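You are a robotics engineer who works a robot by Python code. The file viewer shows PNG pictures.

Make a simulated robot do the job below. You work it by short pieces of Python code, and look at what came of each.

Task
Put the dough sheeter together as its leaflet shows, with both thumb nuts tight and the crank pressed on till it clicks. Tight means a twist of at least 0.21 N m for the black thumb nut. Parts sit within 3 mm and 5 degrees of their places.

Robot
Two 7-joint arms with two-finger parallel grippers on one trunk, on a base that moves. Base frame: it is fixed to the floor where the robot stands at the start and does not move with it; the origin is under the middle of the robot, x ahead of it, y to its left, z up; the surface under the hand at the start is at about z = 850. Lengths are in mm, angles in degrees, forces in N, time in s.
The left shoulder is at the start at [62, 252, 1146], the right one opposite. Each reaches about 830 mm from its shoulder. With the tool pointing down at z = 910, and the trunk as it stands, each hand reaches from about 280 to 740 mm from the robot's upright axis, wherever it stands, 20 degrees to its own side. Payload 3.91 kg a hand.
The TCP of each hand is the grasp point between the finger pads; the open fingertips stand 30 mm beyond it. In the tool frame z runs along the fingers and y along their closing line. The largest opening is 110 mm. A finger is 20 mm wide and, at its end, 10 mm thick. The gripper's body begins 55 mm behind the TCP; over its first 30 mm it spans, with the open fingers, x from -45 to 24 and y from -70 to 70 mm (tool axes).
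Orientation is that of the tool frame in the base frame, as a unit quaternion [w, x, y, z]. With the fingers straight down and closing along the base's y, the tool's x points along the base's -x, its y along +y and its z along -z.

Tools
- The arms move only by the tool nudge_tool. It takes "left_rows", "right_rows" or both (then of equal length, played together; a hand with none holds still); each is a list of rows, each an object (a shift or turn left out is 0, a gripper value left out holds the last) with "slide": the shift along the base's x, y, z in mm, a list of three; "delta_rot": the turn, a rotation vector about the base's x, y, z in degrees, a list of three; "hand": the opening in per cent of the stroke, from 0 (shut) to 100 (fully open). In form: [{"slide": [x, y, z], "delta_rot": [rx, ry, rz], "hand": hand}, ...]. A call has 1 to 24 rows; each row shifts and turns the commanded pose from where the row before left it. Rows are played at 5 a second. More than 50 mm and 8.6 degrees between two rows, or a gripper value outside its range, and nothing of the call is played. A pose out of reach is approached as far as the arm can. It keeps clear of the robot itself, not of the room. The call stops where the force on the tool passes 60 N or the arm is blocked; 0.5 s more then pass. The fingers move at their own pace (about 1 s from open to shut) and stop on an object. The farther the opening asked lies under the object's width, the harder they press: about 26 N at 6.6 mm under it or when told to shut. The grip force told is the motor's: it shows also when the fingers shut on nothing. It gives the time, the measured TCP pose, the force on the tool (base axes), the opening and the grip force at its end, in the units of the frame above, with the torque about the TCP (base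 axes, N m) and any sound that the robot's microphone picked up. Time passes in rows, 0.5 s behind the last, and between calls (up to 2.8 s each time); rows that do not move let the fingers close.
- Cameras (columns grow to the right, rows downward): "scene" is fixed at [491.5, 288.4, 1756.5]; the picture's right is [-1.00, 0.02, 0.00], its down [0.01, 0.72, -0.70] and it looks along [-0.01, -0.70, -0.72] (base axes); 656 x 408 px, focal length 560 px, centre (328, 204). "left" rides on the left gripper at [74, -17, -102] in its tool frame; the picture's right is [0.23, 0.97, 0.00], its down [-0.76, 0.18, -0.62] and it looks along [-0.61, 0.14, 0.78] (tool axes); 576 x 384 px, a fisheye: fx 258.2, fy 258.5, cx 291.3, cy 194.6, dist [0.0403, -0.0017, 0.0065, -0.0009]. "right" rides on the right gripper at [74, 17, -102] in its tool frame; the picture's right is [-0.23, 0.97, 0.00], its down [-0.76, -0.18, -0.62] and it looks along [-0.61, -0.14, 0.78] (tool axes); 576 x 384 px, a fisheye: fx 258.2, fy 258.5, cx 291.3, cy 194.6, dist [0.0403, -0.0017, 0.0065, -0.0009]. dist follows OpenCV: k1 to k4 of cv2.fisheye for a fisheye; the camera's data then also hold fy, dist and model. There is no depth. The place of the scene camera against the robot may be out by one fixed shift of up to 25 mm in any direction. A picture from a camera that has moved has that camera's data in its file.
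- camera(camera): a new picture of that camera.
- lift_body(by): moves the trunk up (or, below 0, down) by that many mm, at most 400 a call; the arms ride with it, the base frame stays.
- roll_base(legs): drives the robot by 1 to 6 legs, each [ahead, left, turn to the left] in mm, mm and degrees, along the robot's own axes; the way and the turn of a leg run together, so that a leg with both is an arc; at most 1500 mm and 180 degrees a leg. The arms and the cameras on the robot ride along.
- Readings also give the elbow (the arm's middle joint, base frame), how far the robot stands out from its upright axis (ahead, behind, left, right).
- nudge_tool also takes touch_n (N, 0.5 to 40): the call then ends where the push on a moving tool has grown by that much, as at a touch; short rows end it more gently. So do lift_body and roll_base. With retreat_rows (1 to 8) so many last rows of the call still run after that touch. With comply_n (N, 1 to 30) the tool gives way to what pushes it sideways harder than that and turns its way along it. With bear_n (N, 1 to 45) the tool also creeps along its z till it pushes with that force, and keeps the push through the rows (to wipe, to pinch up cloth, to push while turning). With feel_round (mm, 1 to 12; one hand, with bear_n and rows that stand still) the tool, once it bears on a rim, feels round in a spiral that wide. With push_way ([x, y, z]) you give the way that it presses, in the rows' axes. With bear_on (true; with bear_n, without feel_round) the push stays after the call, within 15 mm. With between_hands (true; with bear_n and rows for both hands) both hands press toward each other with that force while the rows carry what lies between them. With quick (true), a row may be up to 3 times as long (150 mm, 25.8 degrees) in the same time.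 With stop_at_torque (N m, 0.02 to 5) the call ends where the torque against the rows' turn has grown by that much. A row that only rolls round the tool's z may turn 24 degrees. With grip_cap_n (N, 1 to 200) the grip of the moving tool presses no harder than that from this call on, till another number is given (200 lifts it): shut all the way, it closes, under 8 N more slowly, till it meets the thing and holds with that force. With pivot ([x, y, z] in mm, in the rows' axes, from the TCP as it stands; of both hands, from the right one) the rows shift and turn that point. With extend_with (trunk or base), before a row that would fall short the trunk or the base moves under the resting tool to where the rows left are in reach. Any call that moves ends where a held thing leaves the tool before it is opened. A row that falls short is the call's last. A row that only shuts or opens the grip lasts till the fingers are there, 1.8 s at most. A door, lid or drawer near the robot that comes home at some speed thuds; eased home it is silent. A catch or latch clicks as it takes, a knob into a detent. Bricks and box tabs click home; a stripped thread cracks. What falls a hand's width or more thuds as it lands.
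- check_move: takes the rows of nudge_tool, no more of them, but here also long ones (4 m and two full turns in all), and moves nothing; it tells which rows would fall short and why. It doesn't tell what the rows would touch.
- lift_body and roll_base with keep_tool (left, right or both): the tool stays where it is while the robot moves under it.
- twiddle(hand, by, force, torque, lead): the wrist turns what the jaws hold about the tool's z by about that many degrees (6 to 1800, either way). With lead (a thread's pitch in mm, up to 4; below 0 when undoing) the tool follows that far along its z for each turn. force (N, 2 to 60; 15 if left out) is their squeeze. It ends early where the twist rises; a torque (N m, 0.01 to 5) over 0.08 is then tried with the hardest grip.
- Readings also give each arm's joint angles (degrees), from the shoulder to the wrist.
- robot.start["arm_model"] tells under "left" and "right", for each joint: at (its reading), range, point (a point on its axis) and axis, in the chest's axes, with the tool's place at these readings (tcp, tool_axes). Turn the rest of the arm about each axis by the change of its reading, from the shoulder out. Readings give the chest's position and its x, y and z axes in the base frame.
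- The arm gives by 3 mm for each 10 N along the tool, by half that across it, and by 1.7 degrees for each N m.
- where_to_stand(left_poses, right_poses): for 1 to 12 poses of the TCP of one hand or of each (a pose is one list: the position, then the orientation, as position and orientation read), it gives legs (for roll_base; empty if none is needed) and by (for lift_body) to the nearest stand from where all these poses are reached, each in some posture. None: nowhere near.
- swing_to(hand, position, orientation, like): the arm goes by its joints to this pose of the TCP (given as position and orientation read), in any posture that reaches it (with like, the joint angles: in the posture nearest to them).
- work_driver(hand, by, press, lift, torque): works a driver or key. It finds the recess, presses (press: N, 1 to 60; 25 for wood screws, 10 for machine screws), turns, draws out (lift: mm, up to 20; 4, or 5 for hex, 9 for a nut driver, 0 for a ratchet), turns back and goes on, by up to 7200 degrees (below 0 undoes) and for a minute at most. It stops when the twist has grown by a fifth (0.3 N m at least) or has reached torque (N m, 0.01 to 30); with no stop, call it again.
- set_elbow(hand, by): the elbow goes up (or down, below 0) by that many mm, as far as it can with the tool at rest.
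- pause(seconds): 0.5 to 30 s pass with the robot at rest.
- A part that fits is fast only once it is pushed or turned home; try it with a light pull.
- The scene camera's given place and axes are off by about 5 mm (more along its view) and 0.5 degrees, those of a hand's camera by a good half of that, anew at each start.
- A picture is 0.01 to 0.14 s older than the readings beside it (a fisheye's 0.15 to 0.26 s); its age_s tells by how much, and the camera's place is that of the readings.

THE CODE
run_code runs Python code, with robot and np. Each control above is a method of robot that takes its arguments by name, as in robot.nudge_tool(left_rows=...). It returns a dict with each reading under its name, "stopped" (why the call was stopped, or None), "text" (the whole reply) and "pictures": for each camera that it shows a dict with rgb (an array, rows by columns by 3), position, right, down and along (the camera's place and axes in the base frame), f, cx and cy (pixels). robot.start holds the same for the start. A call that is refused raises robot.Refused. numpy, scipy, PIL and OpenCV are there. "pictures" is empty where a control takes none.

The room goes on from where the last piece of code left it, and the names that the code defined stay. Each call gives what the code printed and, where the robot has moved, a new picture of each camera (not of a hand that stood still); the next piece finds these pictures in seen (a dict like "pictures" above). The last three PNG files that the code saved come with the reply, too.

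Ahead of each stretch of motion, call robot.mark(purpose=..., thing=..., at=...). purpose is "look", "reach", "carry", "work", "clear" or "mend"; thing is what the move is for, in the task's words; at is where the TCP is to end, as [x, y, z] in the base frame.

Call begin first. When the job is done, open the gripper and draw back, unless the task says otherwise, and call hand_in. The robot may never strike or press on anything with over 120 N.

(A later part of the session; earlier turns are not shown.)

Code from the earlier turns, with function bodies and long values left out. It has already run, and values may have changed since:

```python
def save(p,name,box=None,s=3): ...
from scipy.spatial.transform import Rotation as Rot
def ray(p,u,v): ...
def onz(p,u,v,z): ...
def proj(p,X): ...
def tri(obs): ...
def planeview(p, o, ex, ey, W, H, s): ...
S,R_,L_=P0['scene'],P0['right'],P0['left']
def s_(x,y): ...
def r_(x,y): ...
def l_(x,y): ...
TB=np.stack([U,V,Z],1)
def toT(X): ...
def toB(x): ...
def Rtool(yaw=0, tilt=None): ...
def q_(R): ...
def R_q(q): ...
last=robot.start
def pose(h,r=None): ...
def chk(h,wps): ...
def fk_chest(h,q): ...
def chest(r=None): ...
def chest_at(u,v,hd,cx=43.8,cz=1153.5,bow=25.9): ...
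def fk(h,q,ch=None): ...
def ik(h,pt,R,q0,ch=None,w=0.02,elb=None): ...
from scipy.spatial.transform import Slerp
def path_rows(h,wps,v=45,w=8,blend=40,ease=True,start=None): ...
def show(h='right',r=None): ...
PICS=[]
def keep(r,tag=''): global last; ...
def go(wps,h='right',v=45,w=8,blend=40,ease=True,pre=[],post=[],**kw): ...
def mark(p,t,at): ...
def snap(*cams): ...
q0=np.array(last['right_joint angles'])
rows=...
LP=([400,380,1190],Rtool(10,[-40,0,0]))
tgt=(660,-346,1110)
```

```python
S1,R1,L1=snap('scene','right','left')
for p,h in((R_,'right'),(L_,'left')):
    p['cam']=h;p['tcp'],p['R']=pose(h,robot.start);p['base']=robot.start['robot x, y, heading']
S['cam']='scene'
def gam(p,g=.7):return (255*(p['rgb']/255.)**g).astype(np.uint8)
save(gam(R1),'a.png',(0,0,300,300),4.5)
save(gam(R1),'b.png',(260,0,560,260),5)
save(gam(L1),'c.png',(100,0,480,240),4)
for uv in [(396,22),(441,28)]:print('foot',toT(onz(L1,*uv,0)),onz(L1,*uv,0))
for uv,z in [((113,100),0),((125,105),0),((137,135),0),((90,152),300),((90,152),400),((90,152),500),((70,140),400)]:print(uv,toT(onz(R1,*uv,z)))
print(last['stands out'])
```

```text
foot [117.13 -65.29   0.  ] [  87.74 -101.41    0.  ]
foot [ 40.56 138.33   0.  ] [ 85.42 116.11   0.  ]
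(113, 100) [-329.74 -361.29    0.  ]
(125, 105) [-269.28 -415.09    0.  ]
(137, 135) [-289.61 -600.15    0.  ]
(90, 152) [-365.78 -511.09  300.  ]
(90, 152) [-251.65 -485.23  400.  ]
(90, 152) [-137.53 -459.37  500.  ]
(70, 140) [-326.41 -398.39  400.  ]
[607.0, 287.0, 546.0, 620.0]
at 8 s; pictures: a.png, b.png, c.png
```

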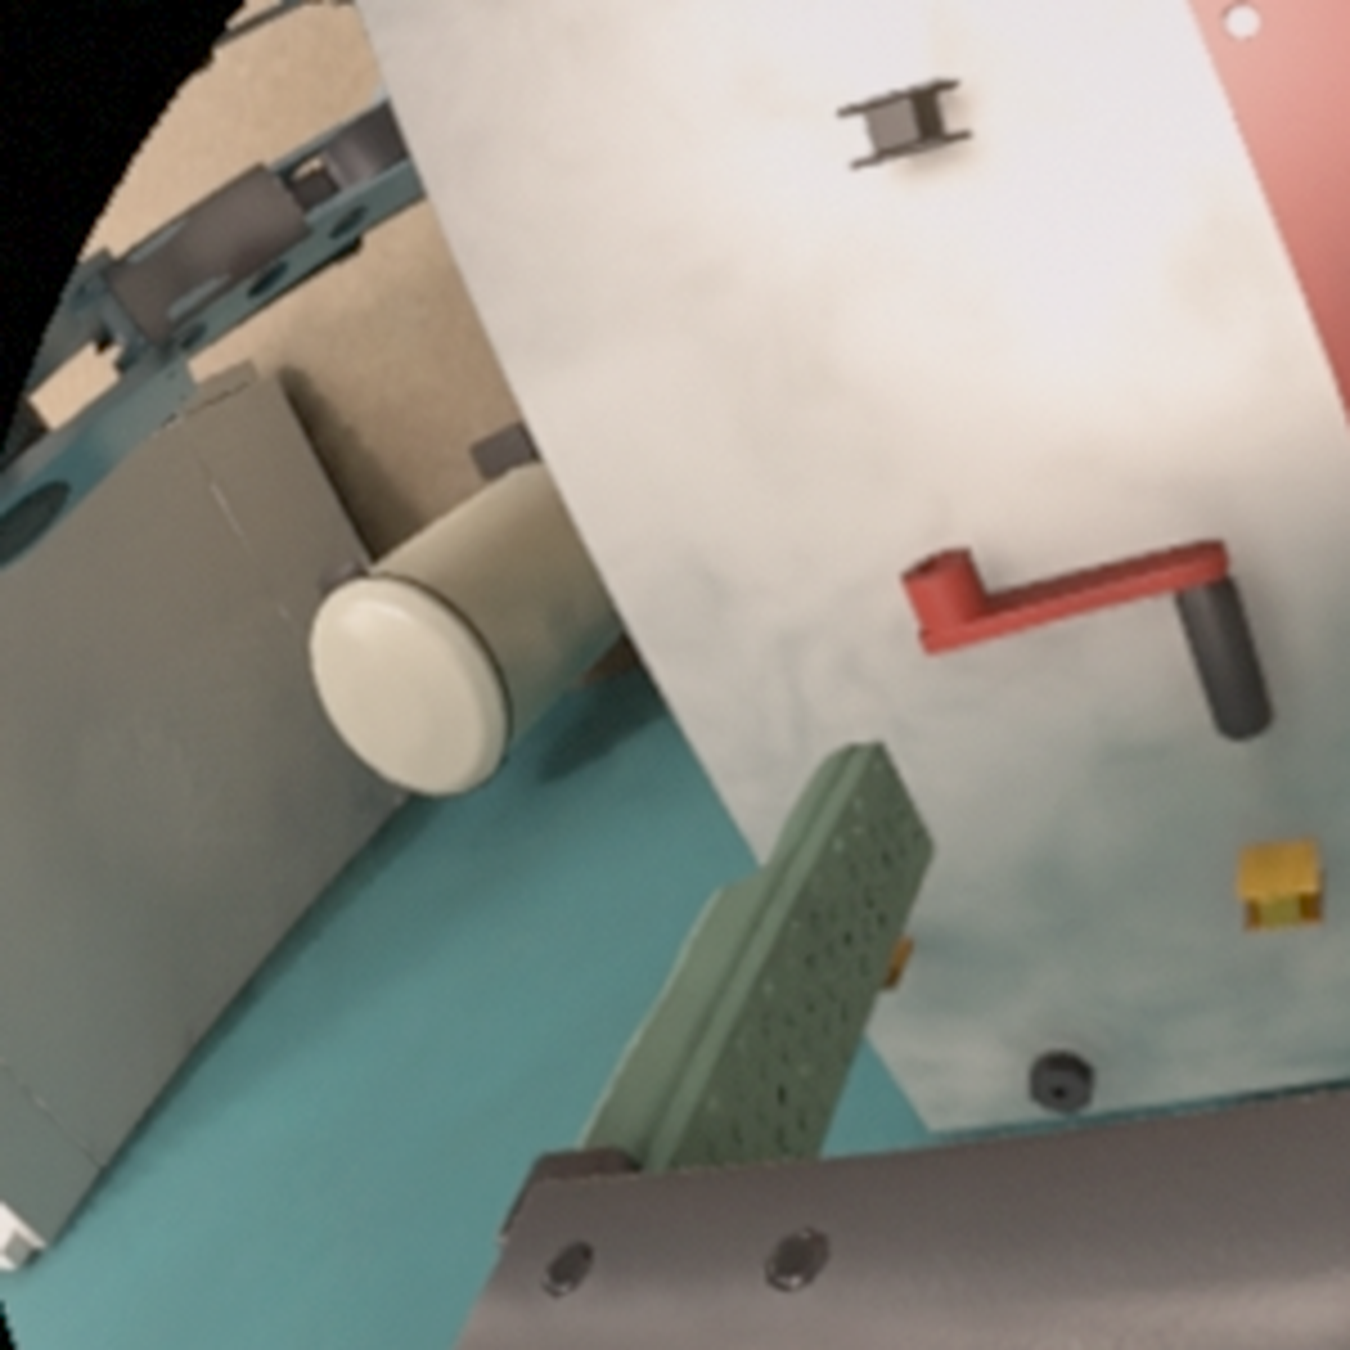

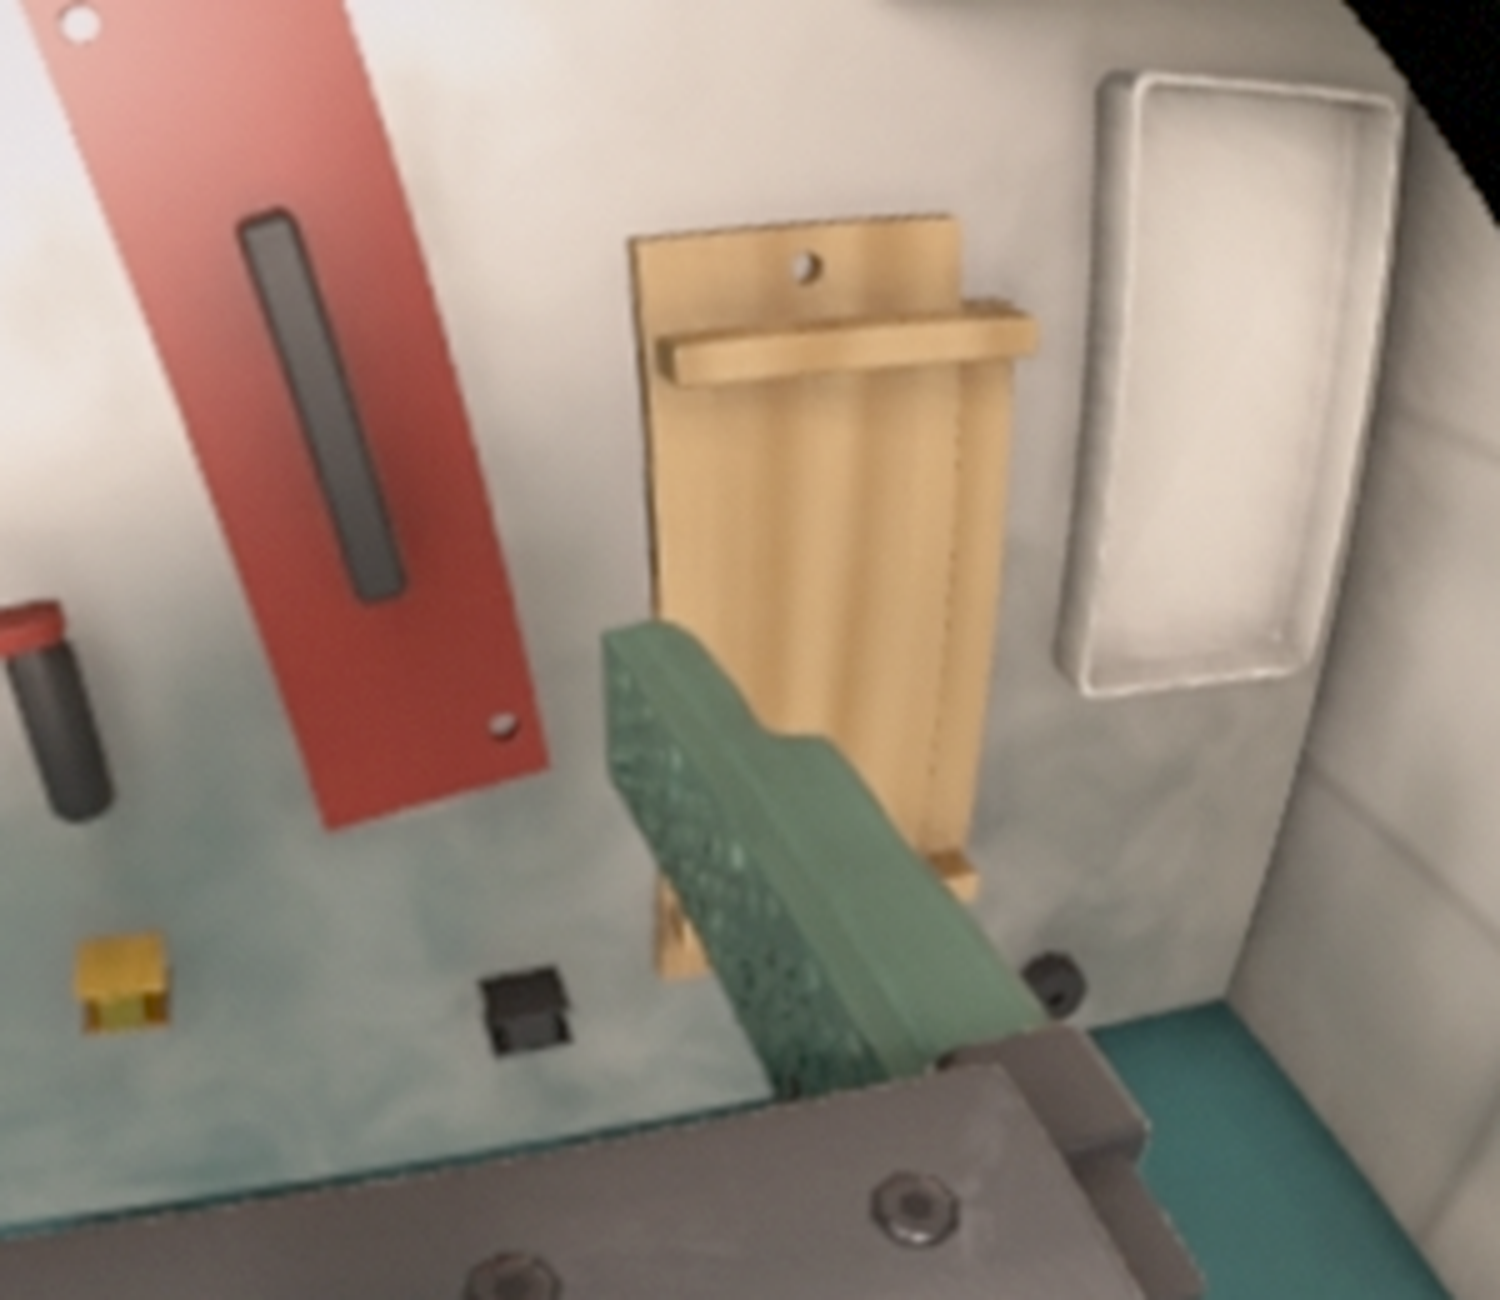

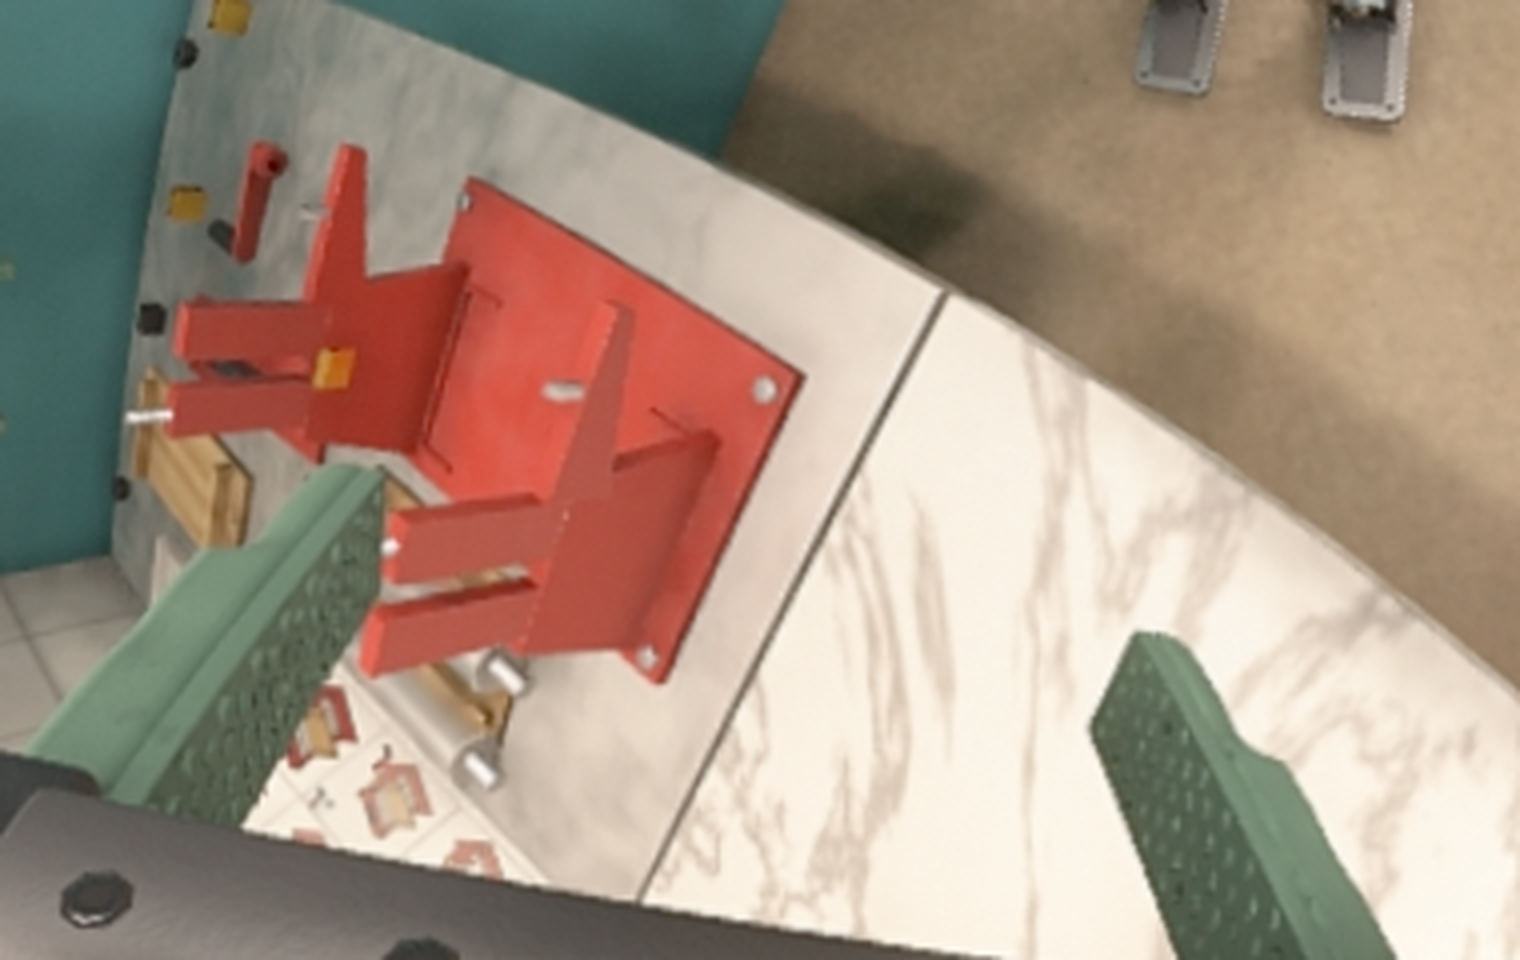

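```python
save(gam(S1,.8),'a.png',(205,220,405,408),7)
save(gam(S1,.8),'b.png',(250,110,470,270),7)
save(gam(L1,.8),'c.png',(120,20,310,200),8)
```

```text
at 8 s; pictures: a.png, b.png, c.png
```

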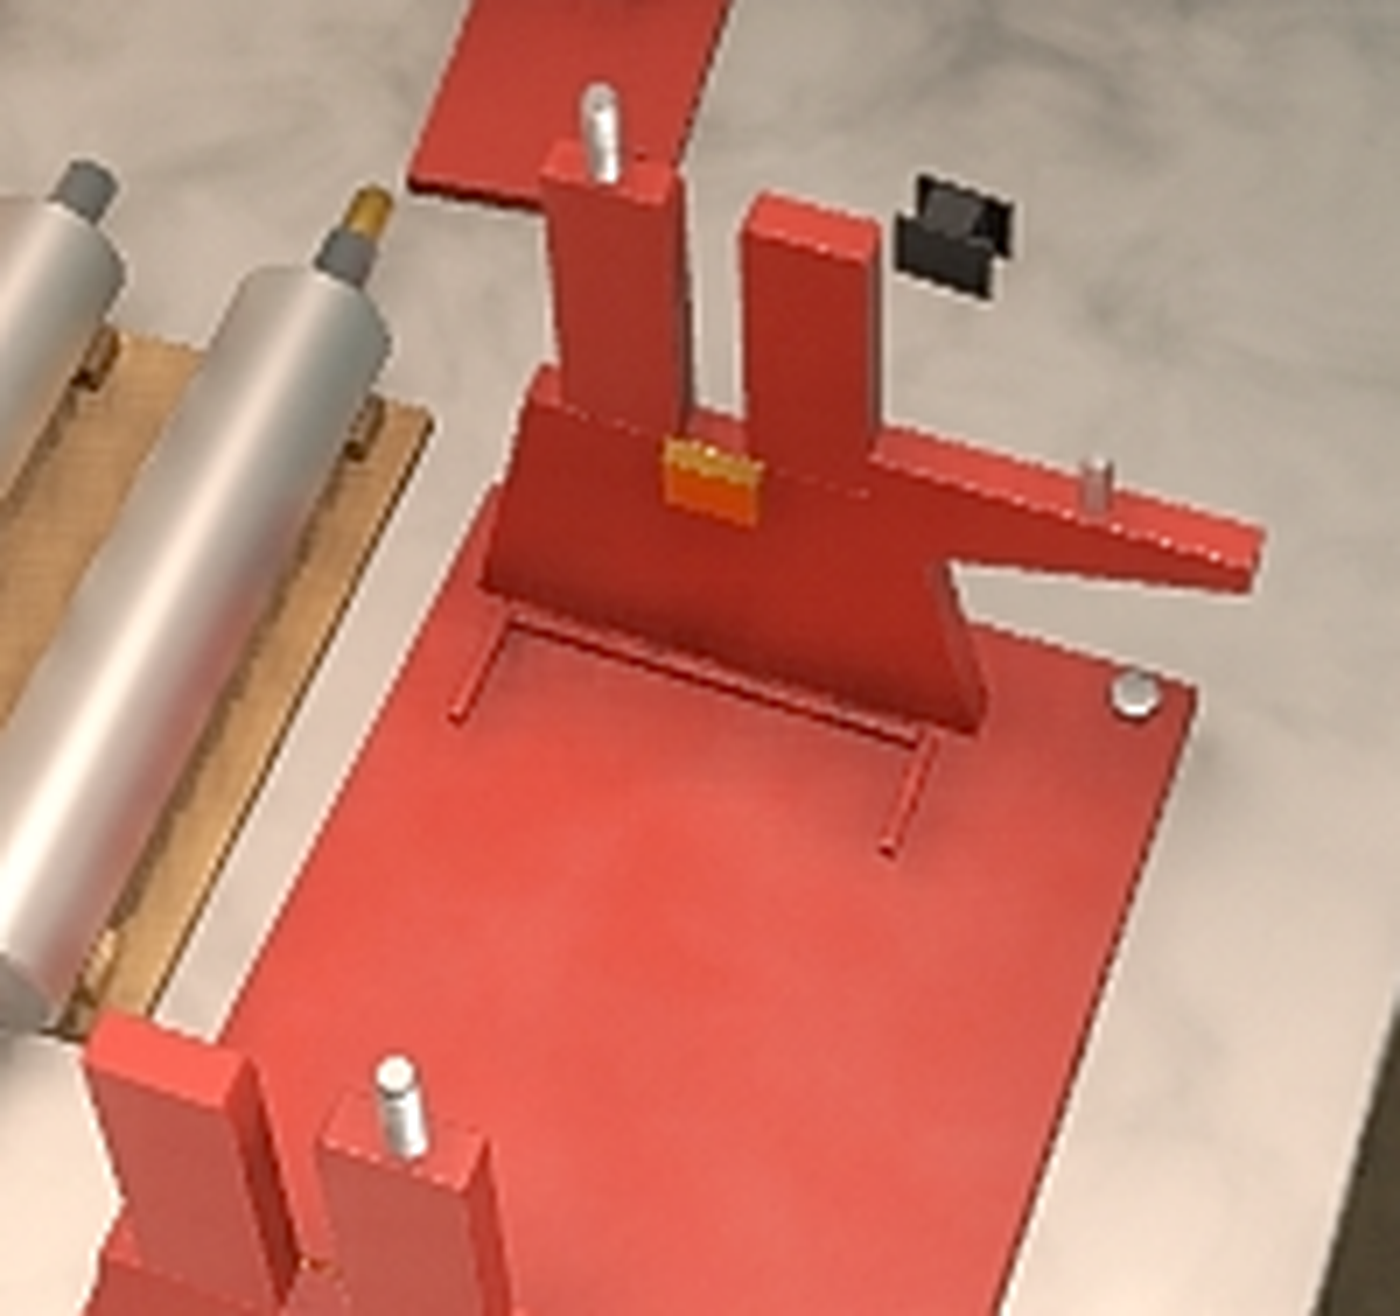

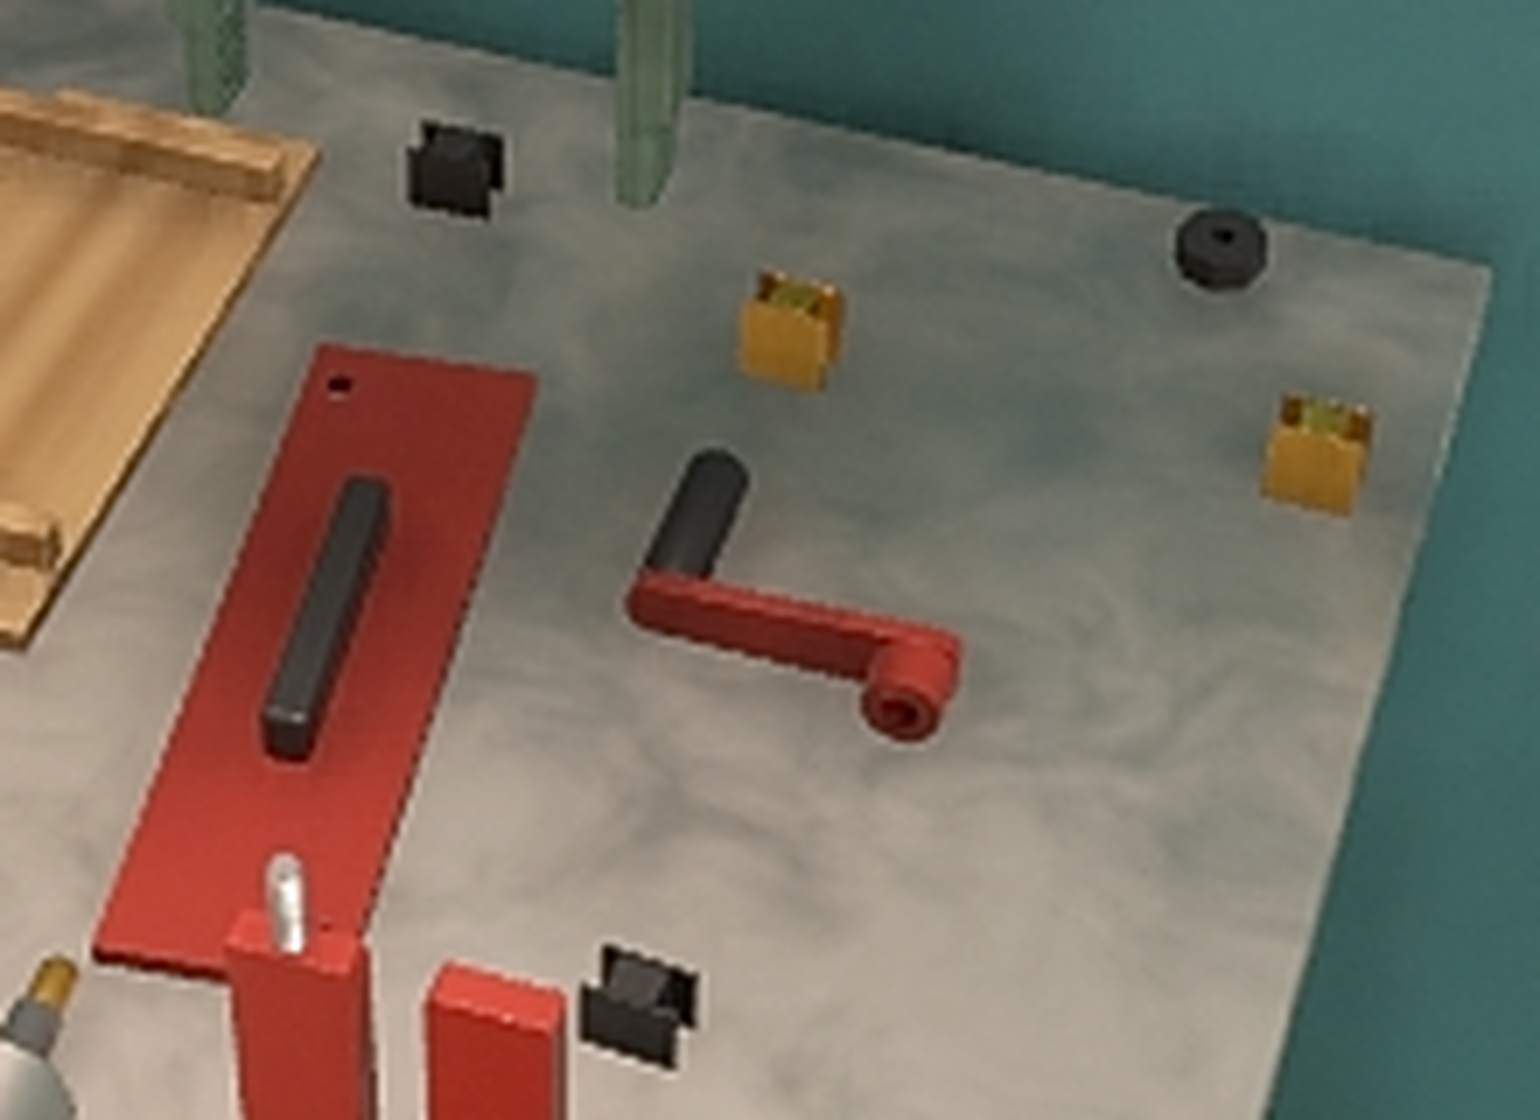

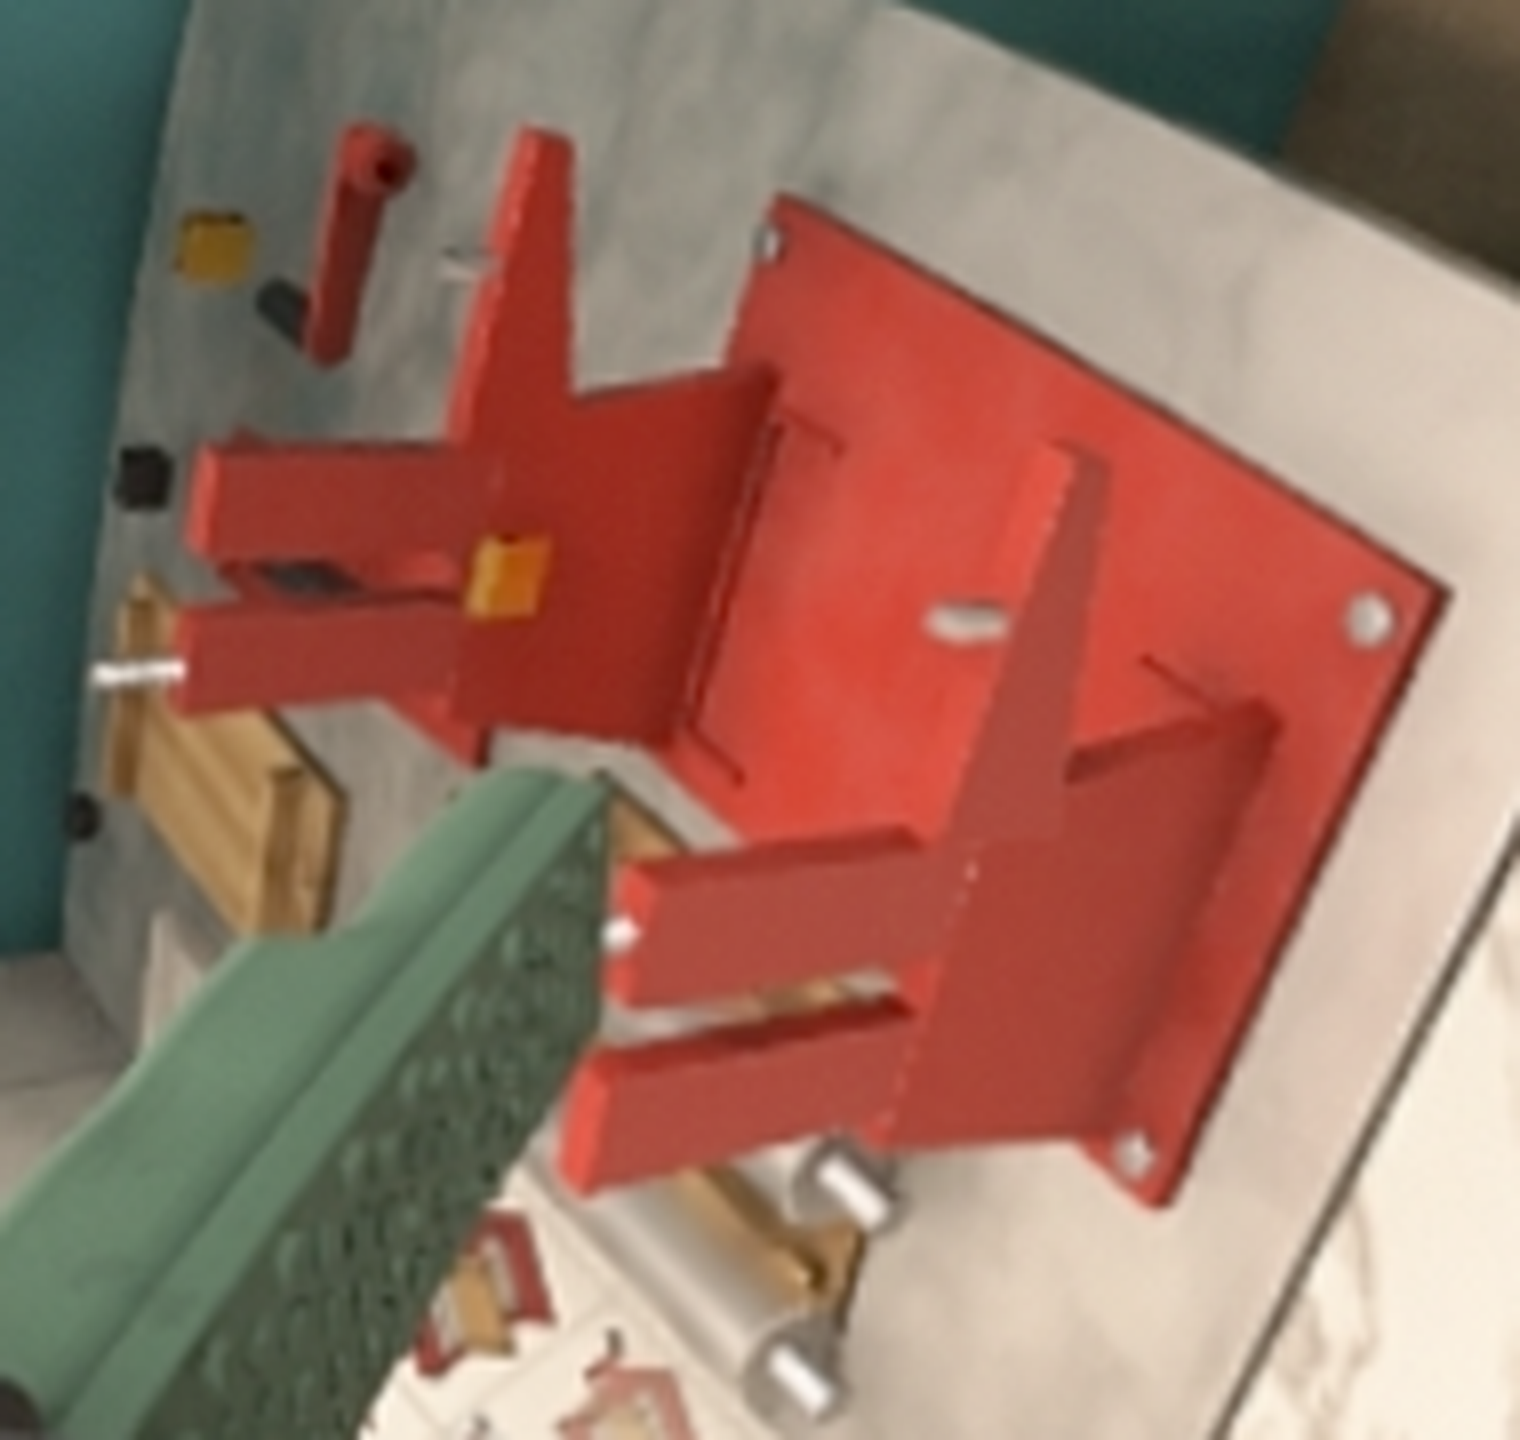

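```python
def base():
    b=last['robot x, y, heading'];return toT([b[0],b[1],0])[:2],b[2]+20
def roll_to(u,v,hd=None,**kw):
    b,h0=base();d=np.array([u,v])-b;dh=0 if hd is None else hd-h0
    a=np.radians(h0+dh/2);k=1 if abs(dh)<1e-3 else np.radians(dh/2)/np.sin(np.radians(dh/2))
    leg=[float(k*(d[0]*np.cos(a)+d[1]*np.sin(a))),float(k*(-d[0]*np.sin(a)+d[1]*np.cos(a))),float(dh)]
    keep(robot.roll_base(legs=[leg],**kw));show();return last
mark('reach','tray',(870,-428,1110))
roll_to(210,-85)
print(last['text'])
S2,R2,L2=snap('scene','right','left')
save(gam(R2,.9),'a.png',(230,0,576,270),4.5)
save(gam(R2,.8),'b.png',(0,0,330,280),4.5)
save(gam(L2,.9),'c.png',(100,0,400,200),5)
```

```text
[right] t=10.0 tcp [ 870.7 -428.9 1109.9] yaw -90.0 z [0.0, 0.0, -1.0] F [ 0.1  0.  -0.2] T [0.02 0.03 0.01] w 110.1 g 0.2 
   elbow [ 584. -525. 1224.] q [150.0, 65.8, -112.5, 71.8, -80.0, 102.7, -65.7] base [205.6 -83. ] 20.3 stopped: None
t: 10.0
left_position: [676.9, 71.2, 1189.0]
left_orientation: [-0.089, 0.081, 0.936, -0.331]
left_wrist_force: [0.5, 0.1, 0.3]
left_ft_torque: [0.01, 0.02, 0.0]
left_gripper_width: 110.1
left_gripper_force: 0.2
left_joint angles: [125.1, 45.9, -70.6, 80.1, -48.7, 100.8, -141.0]
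left_elbow: [477.5, 319.3, 1195.5]
right_position: [671.5, -700.8, 1109.9]
right_orientation: [0.0, 0.819, 0.574, 0.0]
right_wrist_force: [0.1, 0.0, -0.2]
right_ft_torque: [0.03, 0.02, 0.01]
right_gripper_width: 110.1
right_gripper_force: 0.2
right_joint angles: [150.0, 65.8, -112.5, 71.8, -80.0, 102.7, -65.7]
right_elbow: [369.2, -693.6, 1223.9]
trunk travel left (down, up): [-409.0, 106.0]
robot x, y, heading: [164.8, -148.3, 0.3]
stands out: [608.0, 287.0, 546.0, 620.0]
chest position: [213.9, -150.1, 1155.8]
chest axes: [[0.8992, 0.0001, -0.4375], [0.0001, 1.0, 0.0004], [0.4375, -0.0004, 0.8992]]
at 10 s; pictures: scene, right, left, a.png, b.png, c.png
```

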